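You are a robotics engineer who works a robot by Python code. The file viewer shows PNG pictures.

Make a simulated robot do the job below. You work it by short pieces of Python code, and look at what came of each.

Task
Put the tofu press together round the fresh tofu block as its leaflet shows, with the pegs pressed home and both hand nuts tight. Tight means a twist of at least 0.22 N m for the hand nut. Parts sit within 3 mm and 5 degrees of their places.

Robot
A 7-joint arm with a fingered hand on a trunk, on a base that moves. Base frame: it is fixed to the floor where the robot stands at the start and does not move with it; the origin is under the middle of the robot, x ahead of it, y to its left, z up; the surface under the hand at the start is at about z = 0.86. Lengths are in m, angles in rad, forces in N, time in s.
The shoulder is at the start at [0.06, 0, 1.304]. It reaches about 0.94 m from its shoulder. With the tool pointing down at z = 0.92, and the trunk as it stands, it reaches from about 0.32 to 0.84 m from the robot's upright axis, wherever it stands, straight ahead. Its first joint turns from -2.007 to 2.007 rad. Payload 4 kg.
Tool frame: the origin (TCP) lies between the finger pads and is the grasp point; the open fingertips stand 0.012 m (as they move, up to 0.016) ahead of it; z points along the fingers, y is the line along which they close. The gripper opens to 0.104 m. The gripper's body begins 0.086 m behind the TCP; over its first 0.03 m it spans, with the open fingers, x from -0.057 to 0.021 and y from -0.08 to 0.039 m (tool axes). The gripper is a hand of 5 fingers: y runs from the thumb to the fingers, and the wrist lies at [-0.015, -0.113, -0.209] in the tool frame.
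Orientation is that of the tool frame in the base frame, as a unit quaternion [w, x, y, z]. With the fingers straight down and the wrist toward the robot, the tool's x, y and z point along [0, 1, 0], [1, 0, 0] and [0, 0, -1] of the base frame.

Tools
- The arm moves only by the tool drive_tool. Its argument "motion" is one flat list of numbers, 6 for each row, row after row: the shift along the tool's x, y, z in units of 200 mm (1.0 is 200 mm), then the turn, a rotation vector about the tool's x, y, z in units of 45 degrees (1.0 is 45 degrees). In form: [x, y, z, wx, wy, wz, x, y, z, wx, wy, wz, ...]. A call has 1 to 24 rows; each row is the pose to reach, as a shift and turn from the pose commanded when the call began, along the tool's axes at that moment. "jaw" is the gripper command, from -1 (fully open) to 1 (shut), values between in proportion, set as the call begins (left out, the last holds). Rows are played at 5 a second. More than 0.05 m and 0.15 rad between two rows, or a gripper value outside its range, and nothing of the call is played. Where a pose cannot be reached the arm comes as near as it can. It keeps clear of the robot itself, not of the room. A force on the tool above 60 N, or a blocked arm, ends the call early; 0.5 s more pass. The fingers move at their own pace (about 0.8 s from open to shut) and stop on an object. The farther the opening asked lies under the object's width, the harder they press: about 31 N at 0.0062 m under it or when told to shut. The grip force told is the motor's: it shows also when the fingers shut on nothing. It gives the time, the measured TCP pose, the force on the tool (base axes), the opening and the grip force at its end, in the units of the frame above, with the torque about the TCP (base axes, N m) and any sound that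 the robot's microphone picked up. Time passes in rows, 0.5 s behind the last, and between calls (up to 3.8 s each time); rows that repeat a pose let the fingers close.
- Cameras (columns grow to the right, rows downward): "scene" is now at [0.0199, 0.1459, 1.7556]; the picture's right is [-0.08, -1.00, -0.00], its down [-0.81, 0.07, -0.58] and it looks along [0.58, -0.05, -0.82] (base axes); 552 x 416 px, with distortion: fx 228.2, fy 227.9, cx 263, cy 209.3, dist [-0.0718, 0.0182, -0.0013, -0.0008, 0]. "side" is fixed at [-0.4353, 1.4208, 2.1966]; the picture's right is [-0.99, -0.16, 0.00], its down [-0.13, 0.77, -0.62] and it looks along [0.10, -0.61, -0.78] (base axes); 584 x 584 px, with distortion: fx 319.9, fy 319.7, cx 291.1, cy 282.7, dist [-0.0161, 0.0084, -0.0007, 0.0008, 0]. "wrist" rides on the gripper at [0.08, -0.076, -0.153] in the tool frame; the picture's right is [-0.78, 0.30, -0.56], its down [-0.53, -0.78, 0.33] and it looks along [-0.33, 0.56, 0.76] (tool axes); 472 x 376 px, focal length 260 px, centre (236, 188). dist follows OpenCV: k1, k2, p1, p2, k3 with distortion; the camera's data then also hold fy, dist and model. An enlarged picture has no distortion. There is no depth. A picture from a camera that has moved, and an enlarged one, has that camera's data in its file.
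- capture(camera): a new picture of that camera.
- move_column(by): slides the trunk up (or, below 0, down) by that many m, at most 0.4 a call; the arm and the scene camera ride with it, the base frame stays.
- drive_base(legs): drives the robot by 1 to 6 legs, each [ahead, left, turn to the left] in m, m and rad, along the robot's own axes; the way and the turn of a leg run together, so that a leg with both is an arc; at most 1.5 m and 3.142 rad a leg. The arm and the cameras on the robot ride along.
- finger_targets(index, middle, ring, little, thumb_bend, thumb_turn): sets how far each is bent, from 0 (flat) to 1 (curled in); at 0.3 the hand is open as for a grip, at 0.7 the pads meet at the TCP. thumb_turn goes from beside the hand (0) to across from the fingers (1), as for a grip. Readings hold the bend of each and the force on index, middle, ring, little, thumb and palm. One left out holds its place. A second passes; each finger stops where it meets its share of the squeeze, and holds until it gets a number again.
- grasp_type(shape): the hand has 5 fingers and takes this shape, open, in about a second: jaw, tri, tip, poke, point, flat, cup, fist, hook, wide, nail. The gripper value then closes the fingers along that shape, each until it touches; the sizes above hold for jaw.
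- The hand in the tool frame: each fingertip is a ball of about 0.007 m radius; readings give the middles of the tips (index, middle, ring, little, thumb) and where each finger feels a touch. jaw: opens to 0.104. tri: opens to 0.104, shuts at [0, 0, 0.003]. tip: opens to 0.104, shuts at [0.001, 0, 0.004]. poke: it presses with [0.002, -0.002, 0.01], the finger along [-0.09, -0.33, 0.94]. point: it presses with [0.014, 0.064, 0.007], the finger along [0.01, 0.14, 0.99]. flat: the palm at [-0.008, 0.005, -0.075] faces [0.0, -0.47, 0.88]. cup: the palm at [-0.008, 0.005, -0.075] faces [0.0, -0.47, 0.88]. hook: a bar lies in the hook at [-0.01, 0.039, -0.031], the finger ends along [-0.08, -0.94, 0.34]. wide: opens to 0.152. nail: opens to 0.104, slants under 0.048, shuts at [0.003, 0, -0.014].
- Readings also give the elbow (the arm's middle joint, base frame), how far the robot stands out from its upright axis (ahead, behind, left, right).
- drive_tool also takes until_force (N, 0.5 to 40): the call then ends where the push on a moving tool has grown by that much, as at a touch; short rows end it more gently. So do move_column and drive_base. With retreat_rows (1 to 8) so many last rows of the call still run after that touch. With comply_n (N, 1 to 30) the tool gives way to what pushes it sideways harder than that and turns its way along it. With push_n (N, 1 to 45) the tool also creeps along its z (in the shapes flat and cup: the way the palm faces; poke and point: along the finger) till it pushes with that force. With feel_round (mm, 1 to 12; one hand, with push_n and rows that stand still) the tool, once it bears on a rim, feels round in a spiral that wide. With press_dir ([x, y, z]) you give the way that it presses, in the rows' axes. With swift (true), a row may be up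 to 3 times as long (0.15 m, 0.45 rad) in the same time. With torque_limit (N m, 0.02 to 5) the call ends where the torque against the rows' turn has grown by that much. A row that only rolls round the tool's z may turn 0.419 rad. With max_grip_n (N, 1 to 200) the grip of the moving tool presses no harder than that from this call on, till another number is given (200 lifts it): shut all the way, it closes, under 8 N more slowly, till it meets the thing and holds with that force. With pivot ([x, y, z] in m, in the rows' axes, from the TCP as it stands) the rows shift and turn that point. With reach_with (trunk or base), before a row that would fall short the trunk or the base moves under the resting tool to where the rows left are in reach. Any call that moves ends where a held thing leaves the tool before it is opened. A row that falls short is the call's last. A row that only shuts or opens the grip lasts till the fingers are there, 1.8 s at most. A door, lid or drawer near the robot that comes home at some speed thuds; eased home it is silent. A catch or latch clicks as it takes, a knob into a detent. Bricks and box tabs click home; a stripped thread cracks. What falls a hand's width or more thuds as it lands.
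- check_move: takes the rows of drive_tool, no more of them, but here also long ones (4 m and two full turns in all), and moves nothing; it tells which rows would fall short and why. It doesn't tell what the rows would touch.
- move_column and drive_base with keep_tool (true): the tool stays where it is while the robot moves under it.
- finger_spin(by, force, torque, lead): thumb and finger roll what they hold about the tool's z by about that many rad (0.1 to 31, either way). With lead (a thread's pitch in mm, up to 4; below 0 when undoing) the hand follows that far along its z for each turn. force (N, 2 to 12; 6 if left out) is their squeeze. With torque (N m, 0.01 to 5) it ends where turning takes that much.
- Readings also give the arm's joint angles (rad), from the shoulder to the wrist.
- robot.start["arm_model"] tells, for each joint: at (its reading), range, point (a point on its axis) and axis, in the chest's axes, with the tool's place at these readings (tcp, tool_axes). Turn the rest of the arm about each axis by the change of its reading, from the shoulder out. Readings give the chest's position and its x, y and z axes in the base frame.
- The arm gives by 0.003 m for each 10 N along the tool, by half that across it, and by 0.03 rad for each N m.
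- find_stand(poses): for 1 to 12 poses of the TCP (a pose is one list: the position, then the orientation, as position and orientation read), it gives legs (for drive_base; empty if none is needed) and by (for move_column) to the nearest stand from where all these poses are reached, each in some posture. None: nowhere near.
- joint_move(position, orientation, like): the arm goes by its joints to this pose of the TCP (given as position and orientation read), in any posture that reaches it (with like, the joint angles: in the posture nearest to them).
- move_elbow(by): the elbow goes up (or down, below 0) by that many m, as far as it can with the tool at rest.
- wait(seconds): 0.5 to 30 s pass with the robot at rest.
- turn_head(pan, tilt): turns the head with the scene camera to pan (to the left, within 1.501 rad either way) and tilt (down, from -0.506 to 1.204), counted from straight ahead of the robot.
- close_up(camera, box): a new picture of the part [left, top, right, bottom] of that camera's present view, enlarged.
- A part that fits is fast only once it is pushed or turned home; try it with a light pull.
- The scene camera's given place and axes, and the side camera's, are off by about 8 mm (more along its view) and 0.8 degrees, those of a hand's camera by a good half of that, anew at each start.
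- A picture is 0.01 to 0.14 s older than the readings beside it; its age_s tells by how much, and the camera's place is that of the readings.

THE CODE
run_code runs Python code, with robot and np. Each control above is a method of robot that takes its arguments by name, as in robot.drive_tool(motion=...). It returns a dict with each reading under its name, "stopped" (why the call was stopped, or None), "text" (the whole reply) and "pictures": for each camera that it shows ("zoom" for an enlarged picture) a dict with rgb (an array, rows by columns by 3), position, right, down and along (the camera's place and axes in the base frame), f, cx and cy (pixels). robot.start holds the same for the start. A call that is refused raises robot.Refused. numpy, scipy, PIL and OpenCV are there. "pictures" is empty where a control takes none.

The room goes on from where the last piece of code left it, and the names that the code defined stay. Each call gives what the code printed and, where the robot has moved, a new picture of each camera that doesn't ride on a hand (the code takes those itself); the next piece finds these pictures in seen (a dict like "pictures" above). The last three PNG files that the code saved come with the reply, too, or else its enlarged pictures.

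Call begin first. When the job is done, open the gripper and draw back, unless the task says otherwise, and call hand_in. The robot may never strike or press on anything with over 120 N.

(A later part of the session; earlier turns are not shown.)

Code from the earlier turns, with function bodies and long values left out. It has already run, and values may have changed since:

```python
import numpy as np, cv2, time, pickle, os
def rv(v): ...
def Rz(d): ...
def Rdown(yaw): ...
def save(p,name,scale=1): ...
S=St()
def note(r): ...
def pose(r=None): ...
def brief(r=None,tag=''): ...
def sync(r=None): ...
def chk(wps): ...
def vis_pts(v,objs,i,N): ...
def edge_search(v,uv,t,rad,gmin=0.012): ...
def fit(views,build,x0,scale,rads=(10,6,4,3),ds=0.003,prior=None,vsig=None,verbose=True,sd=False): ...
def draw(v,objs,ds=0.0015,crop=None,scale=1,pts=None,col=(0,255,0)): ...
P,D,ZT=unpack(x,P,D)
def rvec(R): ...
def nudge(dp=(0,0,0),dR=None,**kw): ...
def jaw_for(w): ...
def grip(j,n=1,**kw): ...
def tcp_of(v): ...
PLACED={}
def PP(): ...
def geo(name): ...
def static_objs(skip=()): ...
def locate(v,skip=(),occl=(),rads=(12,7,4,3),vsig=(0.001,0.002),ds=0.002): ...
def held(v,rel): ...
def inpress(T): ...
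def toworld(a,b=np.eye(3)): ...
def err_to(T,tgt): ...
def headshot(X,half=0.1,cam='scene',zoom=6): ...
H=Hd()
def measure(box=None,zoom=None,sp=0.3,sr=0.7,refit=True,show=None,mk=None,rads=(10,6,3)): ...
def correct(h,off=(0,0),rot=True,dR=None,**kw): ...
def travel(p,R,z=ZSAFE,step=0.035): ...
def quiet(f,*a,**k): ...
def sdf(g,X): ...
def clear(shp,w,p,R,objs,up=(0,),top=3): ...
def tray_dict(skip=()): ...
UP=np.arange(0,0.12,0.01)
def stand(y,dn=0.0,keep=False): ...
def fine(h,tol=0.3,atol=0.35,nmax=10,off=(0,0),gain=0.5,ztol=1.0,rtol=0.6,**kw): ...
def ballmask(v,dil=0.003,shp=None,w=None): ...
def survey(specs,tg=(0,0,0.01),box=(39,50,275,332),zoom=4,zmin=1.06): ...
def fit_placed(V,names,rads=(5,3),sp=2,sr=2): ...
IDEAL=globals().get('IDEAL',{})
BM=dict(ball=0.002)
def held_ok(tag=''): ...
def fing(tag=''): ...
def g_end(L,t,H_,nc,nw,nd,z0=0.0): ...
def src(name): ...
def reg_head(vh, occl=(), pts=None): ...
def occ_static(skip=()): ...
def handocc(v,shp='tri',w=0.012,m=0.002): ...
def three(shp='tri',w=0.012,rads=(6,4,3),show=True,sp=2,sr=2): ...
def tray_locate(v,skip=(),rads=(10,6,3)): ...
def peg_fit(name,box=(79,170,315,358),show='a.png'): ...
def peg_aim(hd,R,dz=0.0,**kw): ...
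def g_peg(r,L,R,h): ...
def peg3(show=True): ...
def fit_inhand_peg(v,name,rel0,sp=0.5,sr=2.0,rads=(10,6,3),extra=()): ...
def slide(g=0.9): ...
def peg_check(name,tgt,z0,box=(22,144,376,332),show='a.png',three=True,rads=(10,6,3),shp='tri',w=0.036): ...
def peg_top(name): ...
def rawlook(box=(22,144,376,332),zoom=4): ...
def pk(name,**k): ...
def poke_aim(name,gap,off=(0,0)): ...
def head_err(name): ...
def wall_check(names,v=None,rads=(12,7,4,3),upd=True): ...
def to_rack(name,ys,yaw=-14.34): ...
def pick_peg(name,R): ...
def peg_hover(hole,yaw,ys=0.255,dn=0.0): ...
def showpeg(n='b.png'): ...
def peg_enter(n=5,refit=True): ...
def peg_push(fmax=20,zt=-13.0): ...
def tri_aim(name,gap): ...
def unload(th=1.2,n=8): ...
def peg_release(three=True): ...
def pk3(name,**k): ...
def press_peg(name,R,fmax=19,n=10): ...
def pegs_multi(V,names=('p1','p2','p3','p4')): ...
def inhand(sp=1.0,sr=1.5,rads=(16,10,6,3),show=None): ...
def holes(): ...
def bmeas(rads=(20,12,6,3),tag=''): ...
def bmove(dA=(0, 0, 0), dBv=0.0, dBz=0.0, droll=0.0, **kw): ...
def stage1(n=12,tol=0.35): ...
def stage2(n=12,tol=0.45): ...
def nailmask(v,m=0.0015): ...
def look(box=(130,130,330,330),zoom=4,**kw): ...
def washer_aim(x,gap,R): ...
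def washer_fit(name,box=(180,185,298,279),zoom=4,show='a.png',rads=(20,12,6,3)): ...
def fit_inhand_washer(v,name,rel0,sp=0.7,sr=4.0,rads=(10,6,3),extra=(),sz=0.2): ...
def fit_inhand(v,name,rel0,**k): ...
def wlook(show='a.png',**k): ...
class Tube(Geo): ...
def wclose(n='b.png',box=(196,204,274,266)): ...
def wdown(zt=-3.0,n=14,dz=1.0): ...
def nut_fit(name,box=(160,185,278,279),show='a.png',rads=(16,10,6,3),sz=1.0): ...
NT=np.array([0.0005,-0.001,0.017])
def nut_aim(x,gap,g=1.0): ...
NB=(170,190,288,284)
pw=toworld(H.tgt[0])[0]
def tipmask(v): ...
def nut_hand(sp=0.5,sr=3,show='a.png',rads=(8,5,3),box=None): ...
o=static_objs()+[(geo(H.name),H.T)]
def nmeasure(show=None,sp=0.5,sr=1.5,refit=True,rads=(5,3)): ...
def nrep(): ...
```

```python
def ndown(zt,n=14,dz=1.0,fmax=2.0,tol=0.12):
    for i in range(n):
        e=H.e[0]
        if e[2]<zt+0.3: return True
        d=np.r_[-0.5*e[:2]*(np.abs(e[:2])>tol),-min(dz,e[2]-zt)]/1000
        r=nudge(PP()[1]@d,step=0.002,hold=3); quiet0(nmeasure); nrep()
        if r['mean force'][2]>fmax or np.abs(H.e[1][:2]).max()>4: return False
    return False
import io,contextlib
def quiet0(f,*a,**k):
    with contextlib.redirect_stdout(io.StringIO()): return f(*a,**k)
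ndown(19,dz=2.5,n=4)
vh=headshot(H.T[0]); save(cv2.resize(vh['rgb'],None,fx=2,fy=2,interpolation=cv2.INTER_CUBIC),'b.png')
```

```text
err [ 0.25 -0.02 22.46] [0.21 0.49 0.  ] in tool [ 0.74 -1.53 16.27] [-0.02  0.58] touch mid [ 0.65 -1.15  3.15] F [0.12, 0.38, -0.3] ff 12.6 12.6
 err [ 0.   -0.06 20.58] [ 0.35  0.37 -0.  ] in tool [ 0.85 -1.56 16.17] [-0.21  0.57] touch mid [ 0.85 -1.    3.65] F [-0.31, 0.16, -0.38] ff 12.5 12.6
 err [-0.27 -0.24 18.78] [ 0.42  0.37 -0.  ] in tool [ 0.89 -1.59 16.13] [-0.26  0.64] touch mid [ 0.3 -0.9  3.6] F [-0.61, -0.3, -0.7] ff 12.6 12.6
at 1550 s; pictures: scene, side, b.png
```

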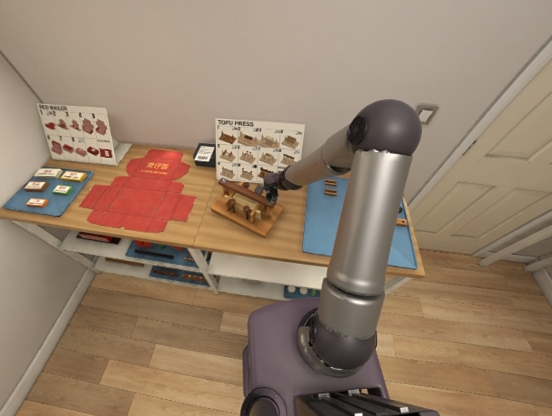

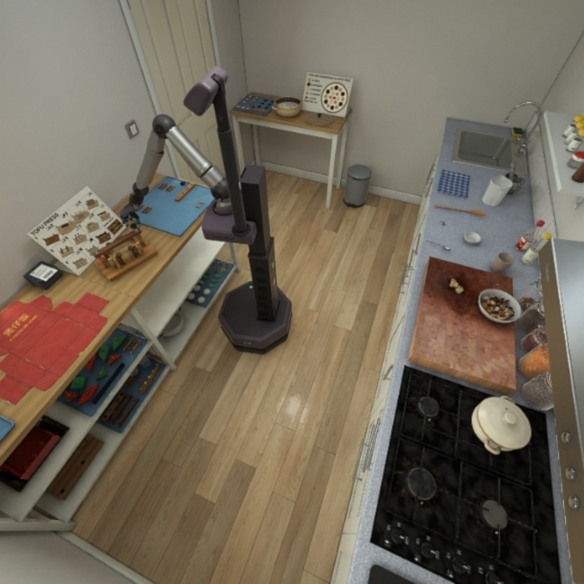

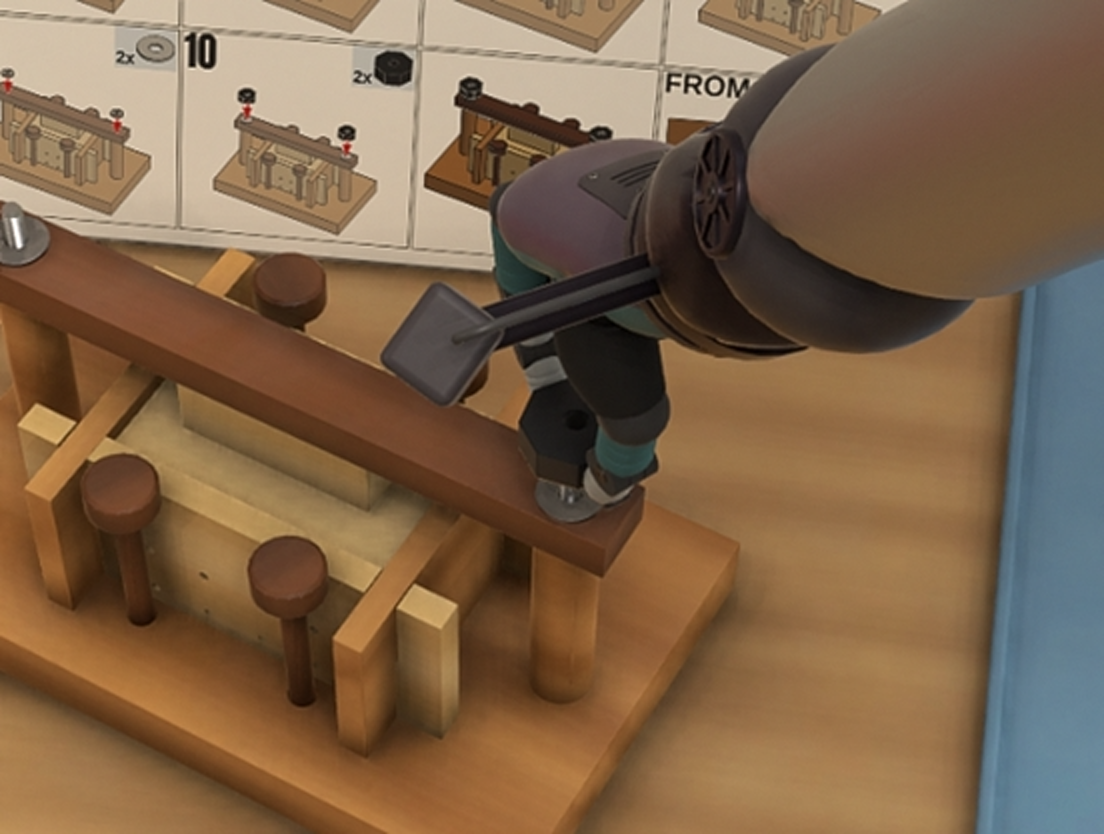

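```python
ndown(5,dz=1.0,n=12,fmax=1.8)
nmeasure(show='a.png'); print(S.last['text'])
```

```text
err [ 0.41  0.16 17.96] [ 0.51  0.43 -0.  ] in tool [ 0.92 -1.62 16.09] [-0.31  0.73] touch mid [ 0.75 -1.2   3.5 ] F [-0.04, -0.18, -0.59] ff 12.7 12.6
 err [ 1.1   0.49 17.13] [ 0.58  0.38 -0.  ] in tool [ 0.97 -1.64 16.04] [-0.38  0.71] touch mid [ 0.35 -1.3   3.55] F [-0.05, 0.26, -0.57] ff 12.6 12.6
 err [ 0.38  0.15 16.06] [ 0.69 -0.34 -0.  ] in tool [ 1.45 -1.48 16.26] [-0.88  0.19] touch mid [ 1.2  -1.25  4.05] F [0.05, -0.04, -0.34] ff 12.5 12.6
 err [ 0.96  0.54 15.26] [ 0.63  0.05 -0.  ] in tool [ 1.49 -1.54 16.16] [-0.62  0.47] touch mid [ 0.95 -1.3   3.55] F [-0.13, 0.12, -0.1] ff 12.5 12.6
 err [ 0.61  0.36 14.58] [ 0.63  0.14 -0.  ] in tool [ 1.41 -1.61 16.01] [-0.57  0.54] touch mid [ 0.85 -1.65  3.2 ] F [0.19, -0.02, -0.47] ff 12.7 12.7
 err [ 0.06  0.01 13.2 ] [ 0.89  0.07 -0.  ] in tool [ 1.42 -1.61 16.05] [-0.83  0.63] touch mid [ 1.  -1.5  3.4] F [-0.15, -0.04, -0.19] ff 12.7 12.7
 err [-0.07 -0.05 12.17] [ 1.29 -0.15 -0.01] in tool [ 1.47 -1.57 16.18] [-1.26  0.68] touch mid [ 1.5  -1.65  3.75] F [-0.22, 0.16, -0.56] ff 12.8 12.8
 err [-0.03  0.4  10.9 ] [ 1.04 -1.07  0.  ] in tool [ 1.57 -1.75 15.64] [-1.59 -0.2 ] touch mid [ 0.65 -1.55  3.4 ] F [-0.63, 0.62, -0.03] ff 12.9 13.1
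 err [-0.22  0.34 10.56] [ 3.25 -1.55 -0.02] in tool [ 1.82 -1.58 16.05] [-3.64  0.7 ] touch mid [ 0.3  -1.5   3.35] F [-0.33, 1.5, 0.2] ff 13.4 12.7
 err [0.06 0.05 9.61] [ 4.95 -3.37 -0.01] in tool [ 2.74 -1.37 16.41] [-6.06  0.22] touch mid [ 0.8  -1.7   3.55] F [-1.15, 2.2, 0.17] ff 12.6 13.0
  fit: n 1794 median px 0.32 in 1px 0.81
  view corr [[-1.17  0.28 -0.23 -4.81 -0.24 -2.44]]
  fit: n 197 median px 0.35 in 1px 0.83
  in hand change mm [-0.03  0.11  0.07] deg [ 0.43 -0.01  0.06] sd [0.21 0.13 0.26 0.39 0.38 0.27]
t: 1559.6
position: [0.6279, 0.2822, 1.0316]
orientation: [0.0, 0.573, 0.819, 0.0]
ft_force: [-0.9, 2.2, 0.6]
mean force: [-1.15, 2.2, 0.17]
ft_torque: [0.06, -0.01, 0.0]
opening: 0.03
gripper_force: 13.4
shape: tip
bend: [0.6, 1.0, 1.0, 1.0, 0.57, 1.0]
finger forces: [12.6, 0.1, 0.0, 0.1, 13.0, 0.0]
fingertips: [[0.0011, 0.0198, 0.0042], [-0.0093, -0.0023, -0.0589], [-0.026, -0.0044, -0.0659], [-0.0371, -0.0063, -0.0699], [0.0014, -0.0247, 0.0027]]
touch: [[0.0007, 0.0161, 0.0037], -, -, -, [0.0009, -0.0195, 0.0034]]
joint angles: [0.222, 0.761, 0.34, 1.848, -0.047, -0.049, -0.342]
elbow: [0.3412, 0.1526, 1.529]
joints allow a turn about the tool's z of: [3.491, -3.316]
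trunk travel left (down, up): [-0.857, 0.133]
robot x, y, heading: [0.0498, 0.206, 0.0]
stands out: [0.631, 0.276, 0.276, 0.276]
chest position: [0.0469, 0.2062, 1.2754]
chest axes: [[1.0, 0.0012, -0.0015], [-0.0012, 1.0, -0.0008], [0.0015, 0.0008, 1.0]]
head pan, tilt: [-0.084, 0.955]
at 1560 s; pictures: scene, side, a.png
```

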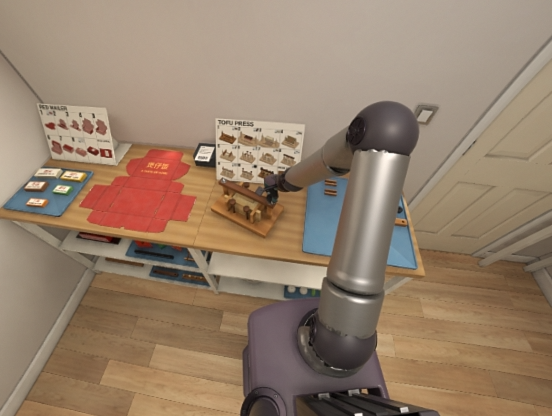

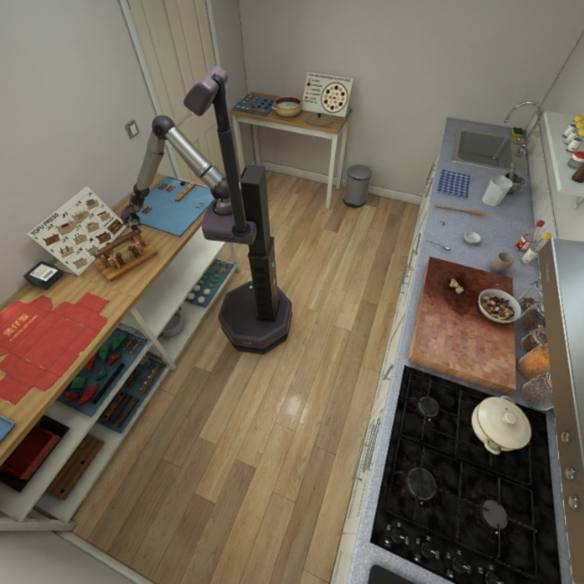

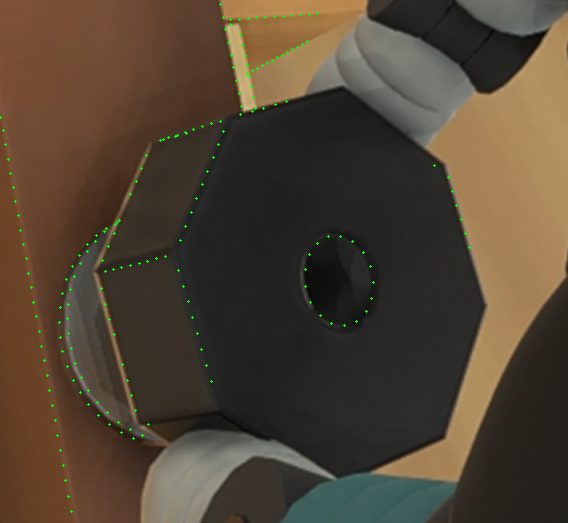

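```python
def ncen(z=0.013):
    a,b=inpress(H.T); c=a+b@[0,0,z]; return (c-H.tgt[0])[:2]*1000
print(ncen())
for i in range(3):
    c=ncen(); 
    if np.abs(c).max()<0.25: break
    r=nudge(PP()[1]@np.r_[-0.7*c,0]/1000,step=0.002,hold=3); quiet0(nmeasure,sr=3); nrep(); print('   centre',ncen().round(2))
nmeasure(show='a.png')
```

```text
[-0.7092 -1.0282]
 err [0.32 0.23 9.31] [ 3.2  -1.6  -0.02] in tool [ 2.32 -1.62 15.95] [-3.65  0.63] touch mid [ 0.95 -1.5   3.5 ] F [-0.45, 1.09, 0.04] ff 12.6 12.8
   centre [-0.04 -0.5 ]
 err [-0.01  0.9   9.96] [-0.18 -0.44  0.  ] in tool [ 1.64 -1.79 15.47] [-0.26 -0.4 ] touch mid [ 1.2  -1.45  3.3 ] F [-0.2, -0.42, -0.32] ff 12.8 12.8
   centre [-0.11  0.94]
 err [-0.    1.18 10.07] [-0.28 -0.29 -0.  ] in tool [ 1.63 -1.85 15.4 ] [-0.09 -0.35] touch mid [ 0.8  -1.25  3.5 ] F [0.17, -0.12, -0.22] ff 12.8 12.7
   centre [-0.07  1.24]
  fit: n 1787 median px 0.33 in 1px 0.82
  view corr [[-0.62  1.62  1.56 -2.27 -2.8  -0.88]]
  fit: n 195 median px 0.28 in 1px 0.86
  in hand change mm [-0.02  0.    0.03] deg [-0.02  0.03 -0.01] sd [0.21 0.12 0.23 0.37 0.41 0.28]
at 1562 s; pictures: scene, side, a.png
```

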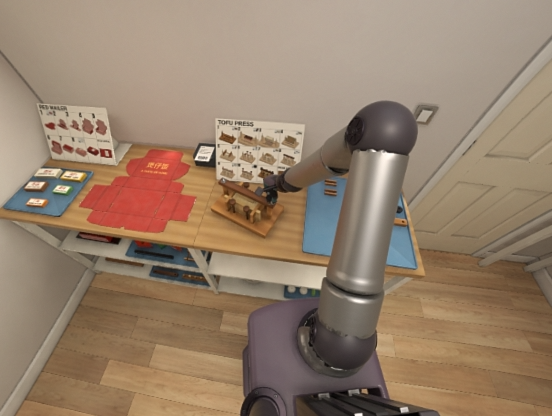

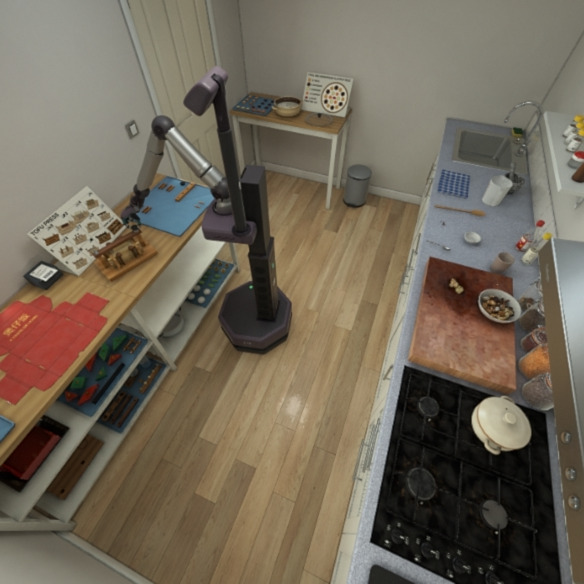

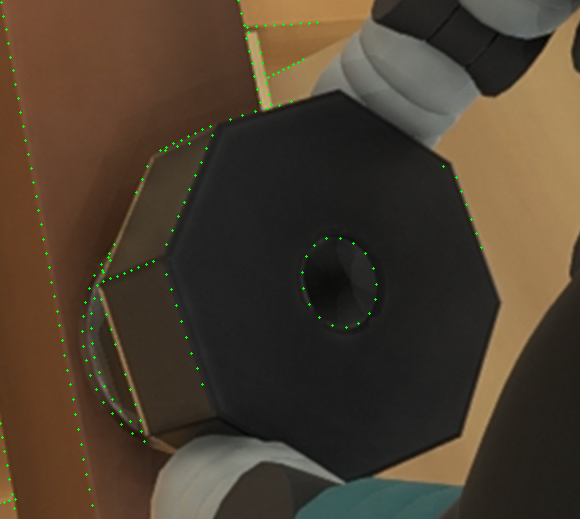

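```python
def nsink(n=10,dz=0.8,fmax=1.5):
    for i in range(n):
        F=np.array(S.last.get('mean force') or [0,0,0]); d=np.r_[F[:2]*0.0003*(np.linalg.norm(F[:2])>0.8),-dz/1000]
        r=nudge(d,step=0.002,hold=4); quiet0(nmeasure,sr=3); nrep(); print('    z',r['position'][2],'cmd %.4f'%S.cp[2],r.get('sound'))
        if r['mean force'][2]>fmax or np.abs(H.e[1][:2]).max()>4: return False
nsink(n=6)
nmeasure(show='a.png')
```

```text
err [-0.29  1.07  9.31] [-0.24 -0.28 -0.  ] in tool [ 1.67 -1.9  15.33] [-0.12 -0.31] touch mid [ 1.2 -1.5  2.9] F [0.09, -0.43, -0.14] ff 12.8 12.8
    z 1.0306 cmd 1.0313 None
 err [-0.27  1.08  8.71] [ 1.63 -1.55  0.01] in tool [ 2.35 -1.76 15.27] [-2.35 -0.21] touch mid [ 1.2  -1.6   3.25] F [0.68, 1.27, 0.29] ff 13.8 12.6
    z 1.0298 cmd 1.0305 None
 err [0.01 1.29 7.51] [ 1.75 -1.55  0.  ] in tool [ 2.26 -1.79 15.28] [-2.46 -0.15] touch mid [ 0.8  -0.75  3.45] F [0.5, 1.71, 0.12] ff 13.7 12.9
    z 1.0285 cmd 1.0297 None
 err [0.27 1.26 6.58] [-0.07 -0.36  0.  ] in tool [ 1.88 -1.97 15.34] [-0.29 -0.32] touch mid [ 0.4 -1.9  3.6] F [-1.06, 1.71, -0.24] ff 12.4 13.6
    z 1.0275 cmd 1.0289 None
 err [0.27 1.25 6.57] [-0.31 -0.33 -0.  ] in tool [ 1.46 -2.01 15.11] [-0.1 -0.4] touch mid [ 0.5  -1.65  3.7 ] F [-1.63, -0.15, 1.58] ff 12.3 14.0
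    z 1.0272 cmd 1.0281 None
  fit: n 1753 median px 0.35 in 1px 0.81
  view corr [[-1.25  1.24 -0.26 -3.76 -1.83 -0.91]]
  fit: n 189 median px 0.18 in 1px 0.89
  in hand change mm [ 0.   -0.02 -0.  ] deg [-0.06 -0.   -0.01] sd [0.21 0.12 0.23 0.35 0.39 0.28]
at 1568 s; pictures: scene, side, a.png
```

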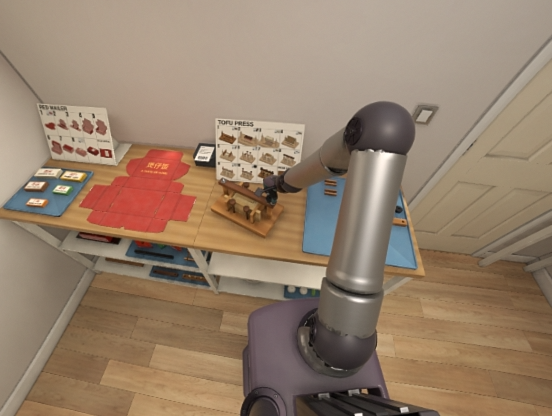

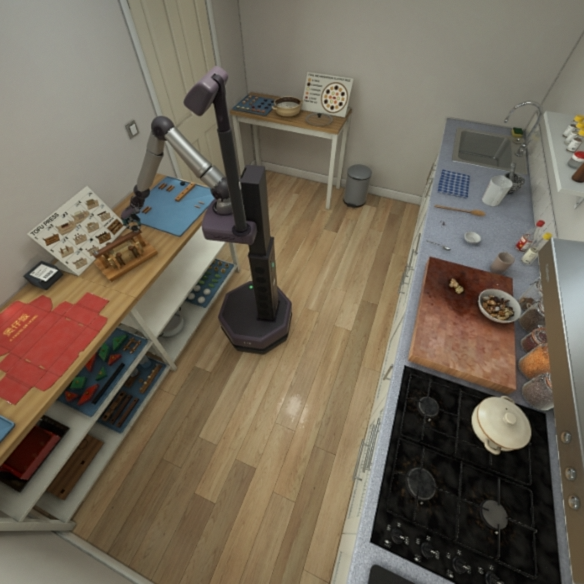

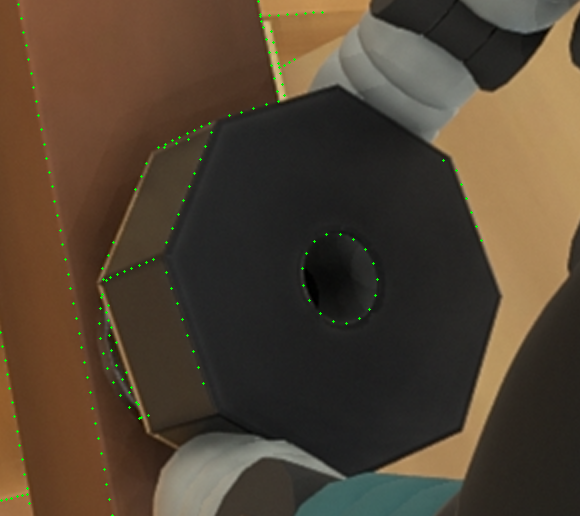

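```python
Y0=np.degrees(np.arctan2(*inpress(H.T)[1][[1,0],0])); print('yaw in press',Y0)
r=note(robot.finger_spin(by=3.0,force=6,torque=0.12,lead=1.25)); sync(r); print(r['text'])
v=look(NB,4,**BM); save(cv2.resize(v['rgb'],None,fx=2,fy=2,interpolation=cv2.INTER_CUBIC),'a.png')
```

```text
yaw in press -35.72267647319614
t: 1578.6
position: [0.6275, 0.2837, 1.0265]
orientation: [0.0, 0.573, 0.819, 0.0]
ft_force: [0.0, 0.4, -1.1]
ft_torque: [0.02, -0.02, -0.01]
opening: 0.0386
gripper_force: 0.1
shape: tip
bend: [0.57, 0.96, 0.97, 0.99, 0.56, 1.0]
finger forces: [0.1, 0.0, 0.1, 0.0, 0.1, 0.0]
fingertips: [[0.0071, 0.024, 0.0044], [-0.0093, -0.0033, -0.0517], [-0.0252, -0.0062, -0.0583], [-0.0366, -0.0077, -0.065], [-0.0059, -0.0274, 0.0036]]
joint angles: [0.209, 0.771, 0.33, 1.85, -0.045, -0.063, -0.34]
elbow: [0.3447, 0.1565, 1.5286]
trunk travel left (down, up): [-0.857, 0.133]
robot x, y, heading: [0.0498, 0.206, 0.0]
stands out: [0.63, 0.276, 0.276, 0.276]
chest position: [0.0471, 0.2059, 1.2754]
chest axes: [[1.0, 0.0012, -0.0017], [-0.0012, 1.0, -0.0006], [0.0017, 0.0006, 1.0]]
head pan, tilt: [-0.084, 0.955]
fingers rolled: 2.95
strokes: 5
at 1579 s; pictures: scene, side, a.png
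```

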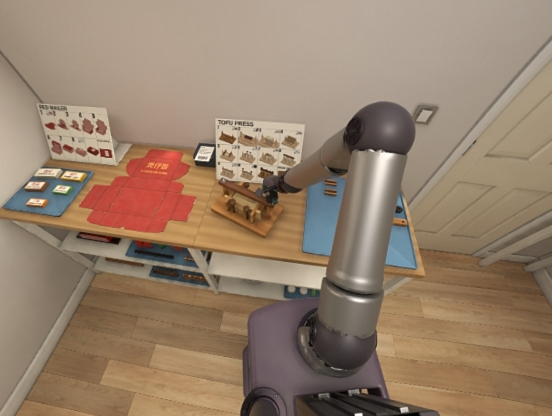

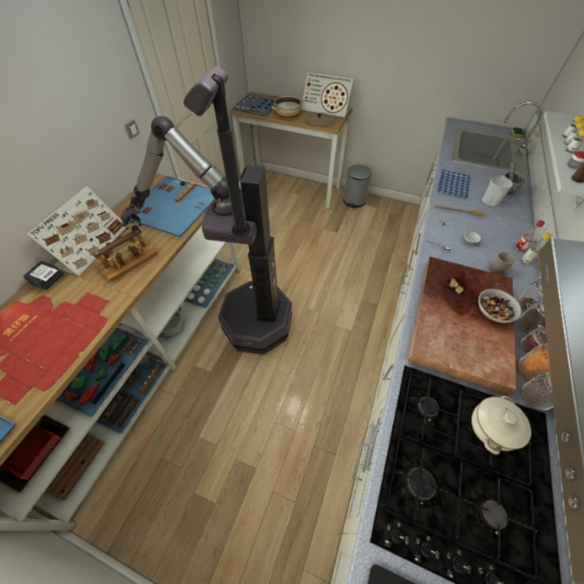

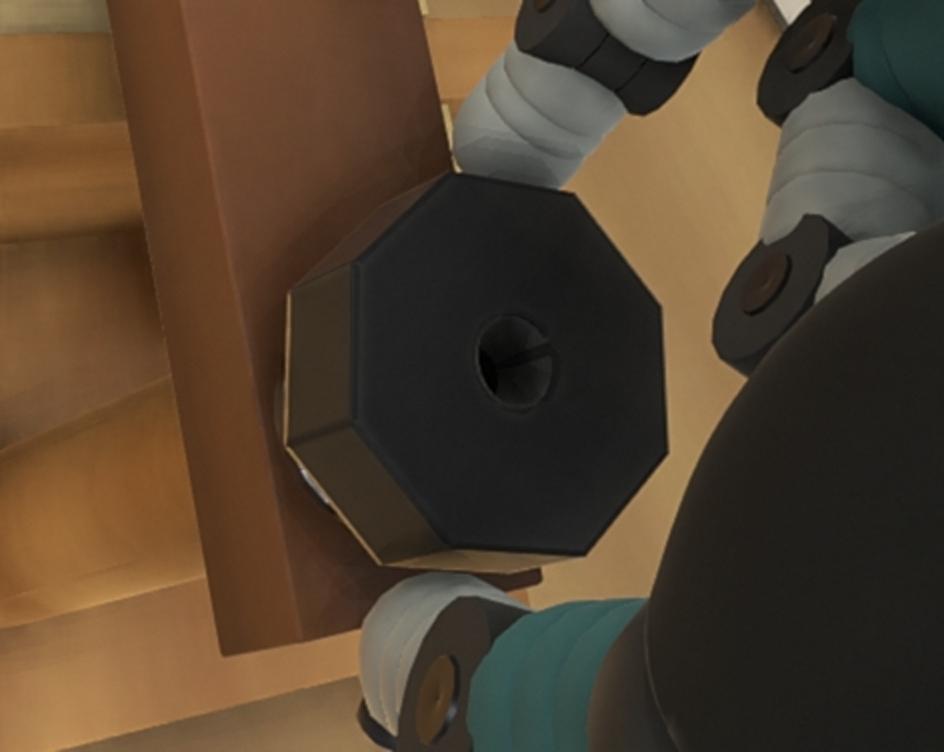

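```python
def nut_on(name,u,h0,show='a.png',fixxy=None):
    v=look(H.box,4,**BM); g=geo(name); T0=toworld([u,0,0.1142+h0/1000])
    vl=locate(v,occl=[(g,T0)]); v2=dict(vl); v2['mask']=tipmask(vl); best=None
    xy=np.zeros(2) if fixxy is None else np.array(fixxy)/1000
    def B(x): return [(g,toworld([u+x[0],x[1],0.1142+x[2]],rv(np.radians([x[4],x[5],0]))@Rz(x[3])))]
    for y in (0,11,22,33):
        x,_=fit([v2],B,[xy[0],xy[1],h0/1000,y,0,0],[.001,.001,.001,1,1,1],rads=(14,8,4),ds=0.001,prior=[.5,.5,3,20,.5,.5],inner=0.3,verbose=False)
        o=B(x); ok,uv,t=vis_pts(v2,o,0,g.counts(0.001)); q,n,good,gm=edge_search(v2,uv[ok],t[ok],2); sc=(np.minimum(gm,0.1)*good*(np.abs(((uv[ok]-q)*n).sum(1))<1)).sum()
        if best is None or sc>best[0]: best=(sc,x)
    x0=best[1].copy(); x0[:2]=xy; x0[4:]=0
    x,_=fit([v2],B,x0,[.001,.001,.001,1,1,1],rads=(8,5,3),ds=0.001,prior=[0.02,0.02,3,20,1,1] if fixxy is not None else [1,1,3,20,1,1],inner=0.3,verbose=False)
    t,Rt=tcp_of(vl); T=B(x)[0][1]; H.wt=Rt.T@(T[0]-t); H.v=vl; H.T=T; H.nx=x
    if show: o=static_objs()+[(g,T)]; save(draw(v2,o,crop=[len(o)-1],scale=2),show)
    return x
def nshow(): x=H.nx; print(' nut xy',(x[:2]*1000).round(2),'h %.2f yaw %.1f'%(x[2]*1000,x[3]%45),'tilt',x[4:].round(2),'in tool',(H.wt*1000).round(2),'tcp z',S.last['position'][2])
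quiet0(nut_on,'n1',-0.115,6,show=None); nshow()
XY=H.nx[:2]*1000
r=note(robot.finger_spin(by=12.0,force=6,torque=0.12,lead=1.25)); sync(r); print(r['text'])
quiet0(nut_on,'n1',-0.115,4,show=None); nshow()
quiet0(nut_on,'n1',-0.115,4,fixxy=XY); nshow()
```

```text
nut xy [0.33 0.65] h 5.09 yaw 32.0 tilt [ 0.34 -0.1 ] in tool [ 1.32 -1.46 15.56] tcp z 1.0265
t: 1618.6
position: [0.6279, 0.284, 1.0248]
orientation: [0.0, 0.573, 0.819, 0.0]
ft_force: [-1.2, 0.4, 0.8]
mean force: [-1.21, -1.5, -0.13]
ft_torque: [0.02, 0.03, 0.0]
opening: 0.0382
gripper_force: 0.0
shape: tip
bend: [0.55, 0.95, 0.97, 0.98, 0.58, 1.0]
finger forces: [0.0, 0.0, 0.1, 0.0, 0.0, 0.0]
fingertips: [[0.0062, 0.0269, 0.0046], [-0.0073, -0.0044, -0.0507], [-0.0241, -0.0073, -0.0581], [-0.0358, -0.0073, -0.0639], [-0.0074, -0.0281, 0.0028]]
joint angles: [0.206, 0.777, 0.328, 1.85, -0.045, -0.068, -0.34]
elbow: [0.345, 0.1564, 1.5258]
trunk travel left (down, up): [-0.857, 0.133]
robot x, y, heading: [0.0498, 0.206, 0.0]
stands out: [0.63, 0.276, 0.276, 0.276]
chest position: [0.0472, 0.2059, 1.2754]
chest axes: [[1.0, 0.0012, -0.0017], [-0.0012, 1.0, -0.0006], [0.0017, 0.0006, 1.0]]
head pan, tilt: [-0.084, 0.955]
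fingers rolled: 12.008
strokes: 19
 nut xy [0.26 0.51] h 1.95 yaw 5.0 tilt [-0.11  0.33] in tool [ 0.85 -1.6  16.74] tcp z 1.0248
 nut xy [0.33 0.65] h 2.22 yaw 5.6 tilt [-1.11 -0.25] in tool [ 1.01 -1.63 16.47] tcp z 1.0248
at 1619 s; pictures: scene, side, a.png
```

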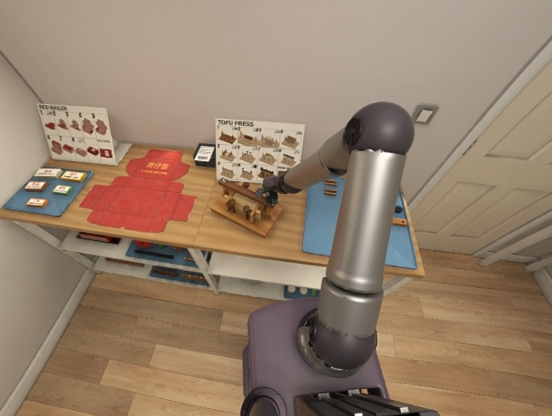

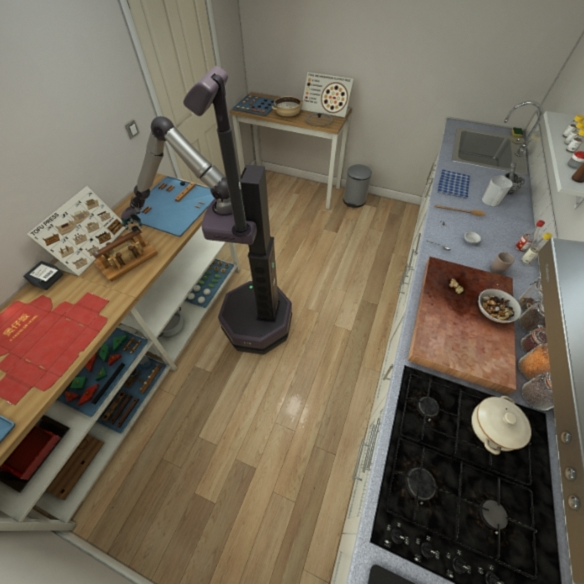

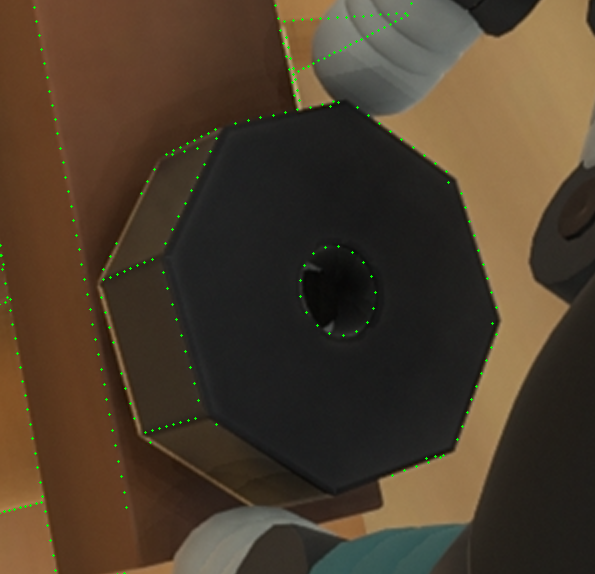

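```python
r=note(robot.finger_spin(by=14.0,force=6,torque=0.12,lead=1.5)); sync(r); print(r['text'])
quiet0(nut_on,'n1',-0.115,0.5); nshow()
```

```text
t: 1658.2
position: [0.6268, 0.2841, 1.0236]
orientation: [-0.003, 0.796, 0.606, -0.002]
ft_force: [0.2, -0.9, -0.3]
mean force: [-0.07, -0.27, -0.07]
ft_torque: [0.0, 0.0, -0.02]
opening: 0.0417
gripper_force: 0.1
shape: tip
bend: [0.53, 0.93, 0.95, 0.96, 0.53, 1.0]
finger forces: [0.1, 0.0, 0.0, 0.1, 0.1, 0.0]
fingertips: [[-0.0004, 0.0281, 0.0036], [-0.0086, -0.0037, -0.0478], [-0.0255, -0.0073, -0.055], [-0.0359, -0.0087, -0.0617], [0.0001, -0.0293, 0.0024]]
joint angles: [-0.609, 0.817, -0.492, 1.852, 0.623, -0.01, 0.003]
elbow: [0.3147, 0.3509, 1.5138]
trunk travel left (down, up): [-0.857, 0.133]
robot x, y, heading: [0.0498, 0.206, 0.0]
stands out: [0.634, 0.276, 0.276, 0.276]
chest position: [0.0467, 0.2074, 1.2761]
chest axes: [[1.0, 0.0012, -0.0016], [-0.0012, 1.0, -0.0013], [0.0016, 0.0013, 1.0]]
head pan, tilt: [-0.084, 0.955]
fingers rolled: 6.859
strokes: 12
stopped: the twist at the wrist rose to the torque asked for
 nut xy [0.29 0.24] h 0.31 yaw 30.6 tilt [0.06 0.35] in tool [-0.98 -1.54 16.35] tcp z 1.0236
at 1658 s; pictures: scene, side, a.png
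```

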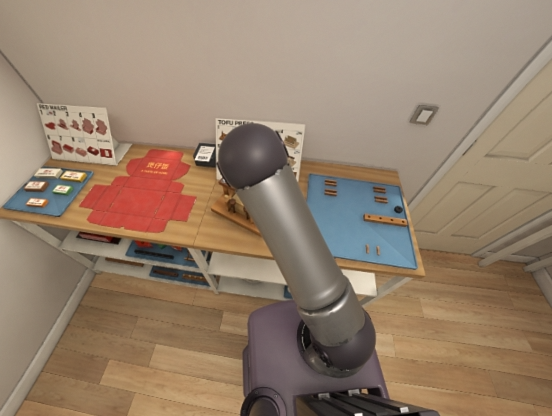

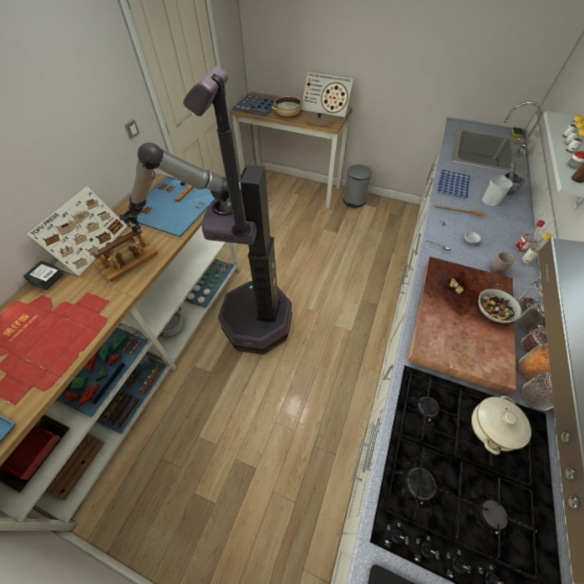

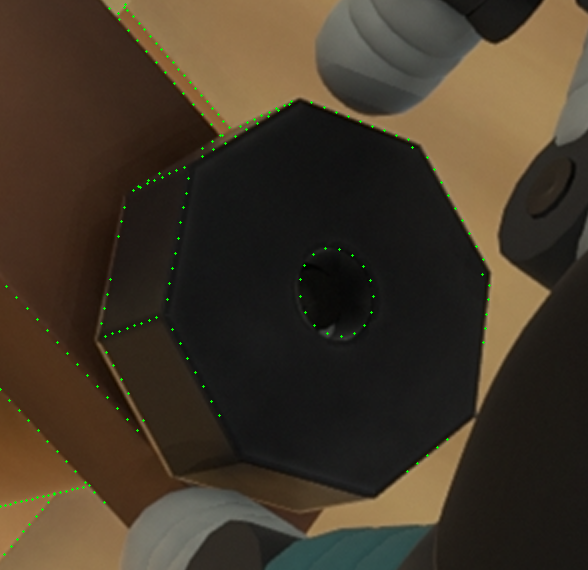

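```python
grip(jaw_for(0.056),n=3); brief()
def nut_center(name,u,yaw,wt=(0.0003,-0.0014,0.0170),h0=0.3,it=3):
    for i in range(it):
        t,Rt=tcp_of(H.v); R=Rdown(yaw); d=H.T[0]-R@np.array(wt)-t
        if i and np.abs(d).max()<0.0004: break
        nudge(d*(1 if i==0 else 0.6),R@Rt.T if i==0 else None,step=0.003,astep=0.08,hold=2); quiet0(nut_on,name,u,h0); nshow()
yw=(H.nx[3]+55.83)%45; print(yw)
nut_center('n1',-0.115,yw); brief(); print(S.last['joint angles'])
```

```text
p [0.6268 0.2841 1.0236] yaw -15.44 z [-0.0068  0.0023 -1.    ] F [-0.4, 0.11, -0.13] T [-0.01, -0.02, -0.01] open 0.0558 gf 0.1 ff [0.1, 0.0, 0.0, 0.0, 0.0, 0.0] stop None 
41.44612597458661
 nut xy [0.11 0.53] h 0.69 yaw 30.2 tilt [0.32 0.43] in tool [ 1.42 -1.36 16.77] tcp z 1.0232
 nut xy [0.09 0.55] h 0.71 yaw 30.3 tilt [0.25 0.42] in tool [ 0.54 -0.98 16.04] tcp z 1.0224
 nut xy [0.11 0.52] h 0.69 yaw 30.2 tilt [0.19 0.45] in tool [ 0.22 -1.18 16.29] tcp z 1.0226
 p [0.6269 0.2849 1.0226] yaw 41.48 z [-0.0055  0.0025 -1.    ] F [0.22, 0.11, -0.22] T [0.01, -0.02, 0.01] open 0.0558 gf 0.1 ff [0.0, 0.1, 0.1, 0.1, 0.0, 0.0] stop None 
[0.545, 0.941, 0.703, 1.752, -0.297, 0.159, -0.641]
at 1664 s; pictures: scene, side, a.png
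```

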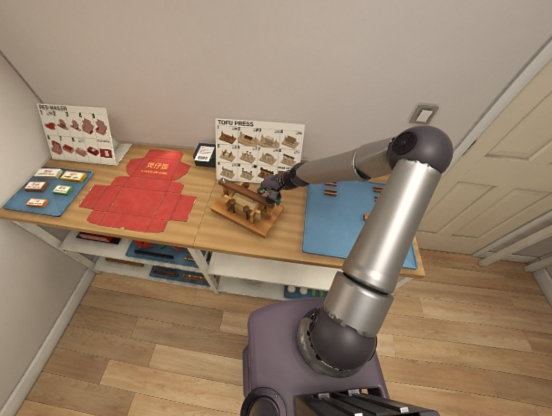

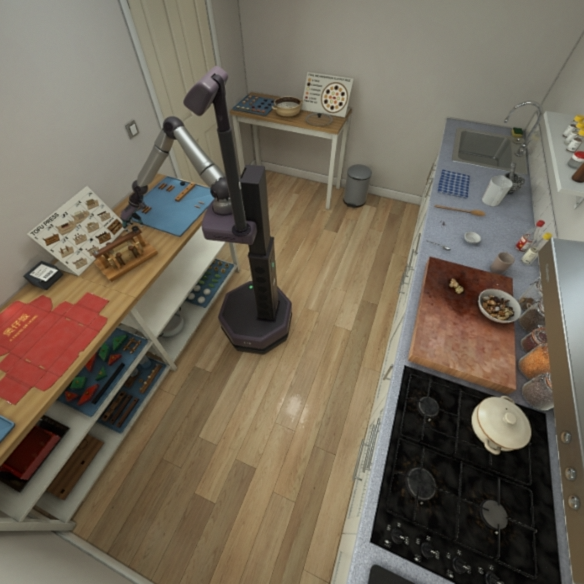

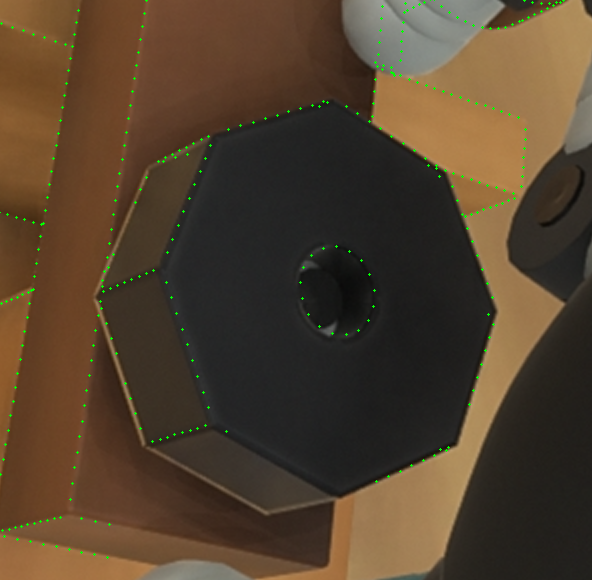

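```python
r=grip(1,n=8,max_grip_n=28); brief()
def tq():
    Ts=[]; 
    for i in range(3): r=note(robot.wait(seconds=0.5)); Ts.append(r['ft_torque'])
    T=np.mean(Ts,0); F=np.array(r['mean force']); t,Rt=pose(r); c=Rt@H.wt
    return (T-np.cross(c,F))[2],F
def nturn(name,u,n,da=3,tmax=0.30):
    for i in range(n):
        F=np.array(S.last.get('mean force') or [0,0,0]); c=S.cR@H.wt; c[2]=0; dR=Rz(-da)
        d=c-dR@c+np.r_[F[:2]*0.00025*(np.linalg.norm(F[:2])>1.5),0]
        r=nudge(d,dR,step=0.002,astep=0.03,hold=1); snd=[l for l in r['text'].split('\n') if 'sound' in l or 'heard' in l]
        T,F=tq(); quiet0(nut_on,name,u,0.5,show=None); x=H.nx
        print('yaw %.1f T %.3f'%(np.degrees(np.arctan2(S.cR[1,1],S.cR[0,1])),T),'F',F,'nut yaw %.1f h %.2f'%(x[3]%45,x[2]*1000),'ff',S.last['finger forces'][0],S.last['finger forces'][4],'tips x',S.last['fingertips'][0][0],S.last['fingertips'][4][0],'view',fit_E(),snd,r['stopped'])
        if abs(T)>tmax or r['stopped'] or snd or np.linalg.norm(F)>12: break
def fit_E():
    t,Rt=tcp_of(H.v); t0,R0=pose(S.last); return ((t-t0)*1000).round(1),np.degrees(rvec(Rt@R0.T)[2]).round(2)
nturn('n1',-0.115,6)
quiet0(nut_on,'n1',-0.115,0.5)
```

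```text
p [0.6269 0.2844 1.0226] yaw 41.48 z [-0.0055  0.0025 -1.    ] F [0.25, -0.45, 0.06] T [0.01, 0.0, 0.02] open 0.0258 gf 28.0 ff [25.1, 0.0, 0.0, 0.1, 25.8, 0.1] stop None 
yaw 38.5 T 0.081 F [ 0.72 -1.7  -0.2 ] nut yaw 30.3 h 0.62 ff 25.5 25.8 tips x 0.0006 -0.0013 view (array([-0.3,  1.9, -0.6]), np.float64(-0.12)) [] None
yaw 35.5 T 0.252 F [-0.46  2.26 -2.95] nut yaw 28.0 h 0.51 ff 27.1 26.7 tips x 0.0 -0.0013 view (array([-0.3,  2.3, -0.7]), np.float64(0.0)) [] None
yaw 32.5 T 0.277 F [-1.05 -1.21  0.1 ] nut yaw 25.5 h 0.50 ff 25.3 26.6 tips x 0.0 -0.0013 view (array([-0.3,  2.5, -0.8]), np.float64(0.01)) [] None
yaw 29.5 T 0.297 F [ 0.41  0.7  -1.14] nut yaw 21.8 h 0.43 ff 26.6 26.0 tips x 0.0 -0.0002 view (array([-0.4,  2.8, -0.5]), np.float64(-0.1)) [] None
yaw 26.5 T 0.337 F [ 2.77  0.18 -3.7 ] nut yaw 18.9 h 0.47 ff 27.7 25.0 tips x 0.0 -0.0002 view (array([-0.4,  2.7, -0.4]), np.float64(-0.21)) [] None
at 1679 s; pictures: scene, side, a.png
```

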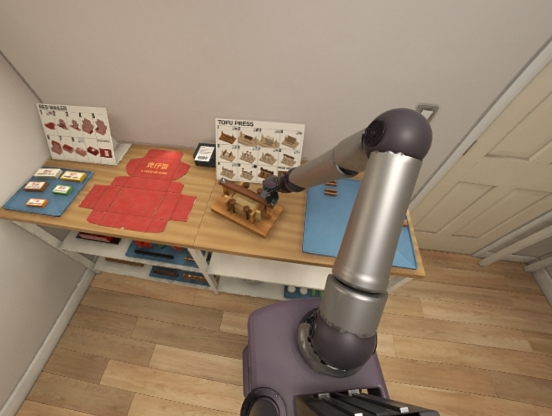

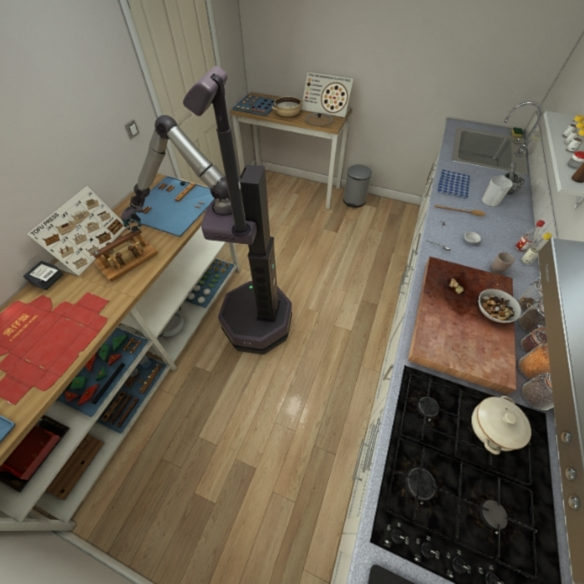

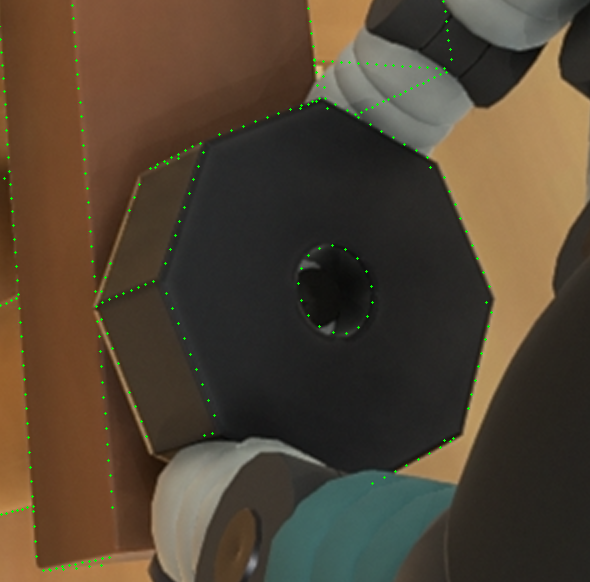

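```python
r=grip(jaw_for(0.056),n=5,max_grip_n=14); brief(); print([l for l in r['text'].split('\n') if 'sound' in l])
quiet0(nut_on,'n1',-0.115,0.5); nshow()
x=H.nx; PLACED['n1']=(np.array([-0.115+x[0],x[1],0.1142+x[2]]),Rz(x[3])); IDEAL['n1']=(np.array([-0.115,0,0.1142]),Rz(x[3])); N1YAW=x[3]
r=nudge([0,0,0.03],step=0.008); brief()
r=travel([0.56,0.05,1.10],Rdown(15)); brief()
print(P.get('n2'))
```

```text
p [0.6266 0.284  1.0223] yaw 26.56 z [-0.0058  0.0059 -1.    ] F [0.25, 0.09, -0.61] T [0.0, 0.0, 0.01] open 0.057 gf 0.0 ff [0.1, 0.0, 0.0, 0.0, 0.1, 0.0] stop None 
[]
 nut xy [0.29 0.6 ] h 0.62 yaw 19.6 tilt [0.22 0.15] in tool [-0.01 -0.71 16.22] tcp z 1.0223
 p [0.6267 0.2854 1.0537] yaw 26.40 z [-0.0057  0.0059 -1.    ] F [0.6, 0.0, -1.0] T [0.01, -0.05, -0.01] open 0.057 gf 0.0 ff [0.1, 0.0, 0.1, 0.0, 0.0, 0.0] stop None 
 p [0.5616 0.048  1.0993] yaw 14.70 z [-0.004  -0.0019 -1.    ] F [0.0, -0.7, 0.2] T [-0.02, -0.01, 0.01] open 0.057 gf 0.0 ff [0.0, 0.0, 0.0, 0.1, 0.1, 0.1] stop None 
[ 0.6342 -0.3358 23.9336]
at 1688 s; pictures: scene, side, a.png
```

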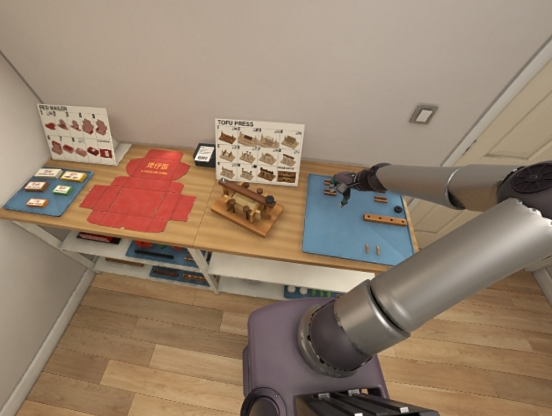

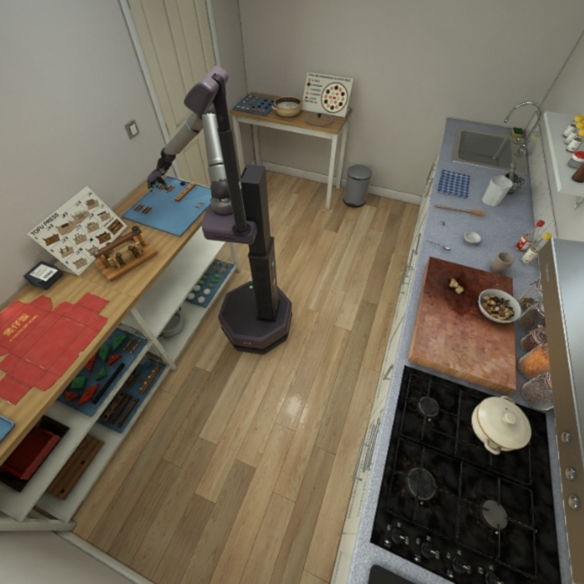

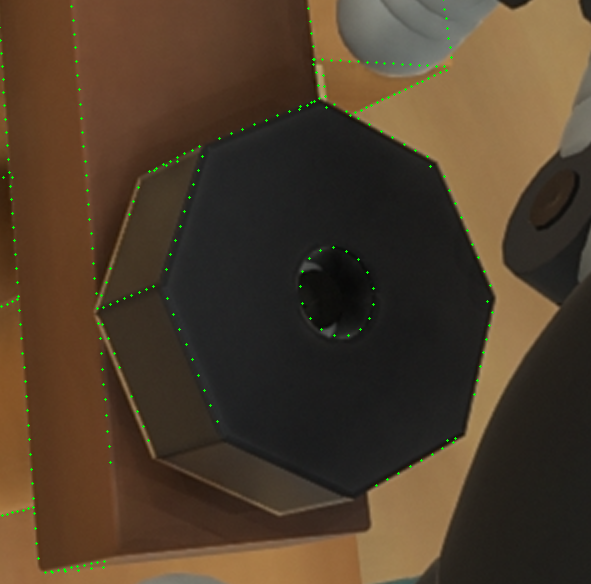

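```python
print(S.last['elbow'],S.last['joint angles'])
r=note(robot.move_elbow(by=0.15)); sync(r); print(r['elbow'],r['joint angles'],r['stopped'])
stand(0.0); brief(); print(S.last['elbow'])
grip(jaw_for(0.060),n=3)
for y in (23.93,-21.07):
    R=Rdown(y); p=np.array([0.6342,-0.3358,0.865])-R@NT
    print(y,clear('tip',0.060,p,R,tray_dict(),UP)); print(chk([(p+[0,0,0.1],R),(p,R)]))
```

```text
[0.1937, -0.0044, 1.5409] [1.176, 0.71, 0.838, 1.909, -0.168, 0.25, -0.7]
[0.2491, 0.098, 1.5763] [0.646, 0.536, 0.154, 1.911, 1.042, 0.421, -1.703] None
  base at [-0.0034, -0.0037, 1.2758]
 p [ 0.5113 -0.1632  1.1   ] yaw 14.54 z [-0.004  -0.0019 -1.    ] F [0.6, -0.2, -0.3] T [-0.03, -0.01, 0.02] open 0.057 gf 0.0 ff [0.0, 0.0, 0.1, 0.0, 0.0, 0.1] stop None 
[0.1968, -0.1113, 1.5796]
23.93 [(10.9, 'n2', 'thumb'), (16.4, 'rack', 'thumb')]
every row is in reach
fingertips at the last pose, as now bent (base frame): [[0.669, -0.322, 0.878], [0.635, -0.347, 0.929], [0.639, -0.362, 0.937], [0.643, -0.374, 0.944], [0.6, -0.352, 0.879]]
-21.07 [(8.3, 'rack', 'thumb'), (10.9, 'n2', 'thumb')]
every row is in reach
fingertips at the last pose, as now bent (base frame): [[0.669, -0.351, 0.878], [0.628, -0.344, 0.929], [0.619, -0.358, 0.937], [0.614, -0.369, 0.944], [0.599, -0.324, 0.879]]
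at 1693 s; pictures: scene, side
```

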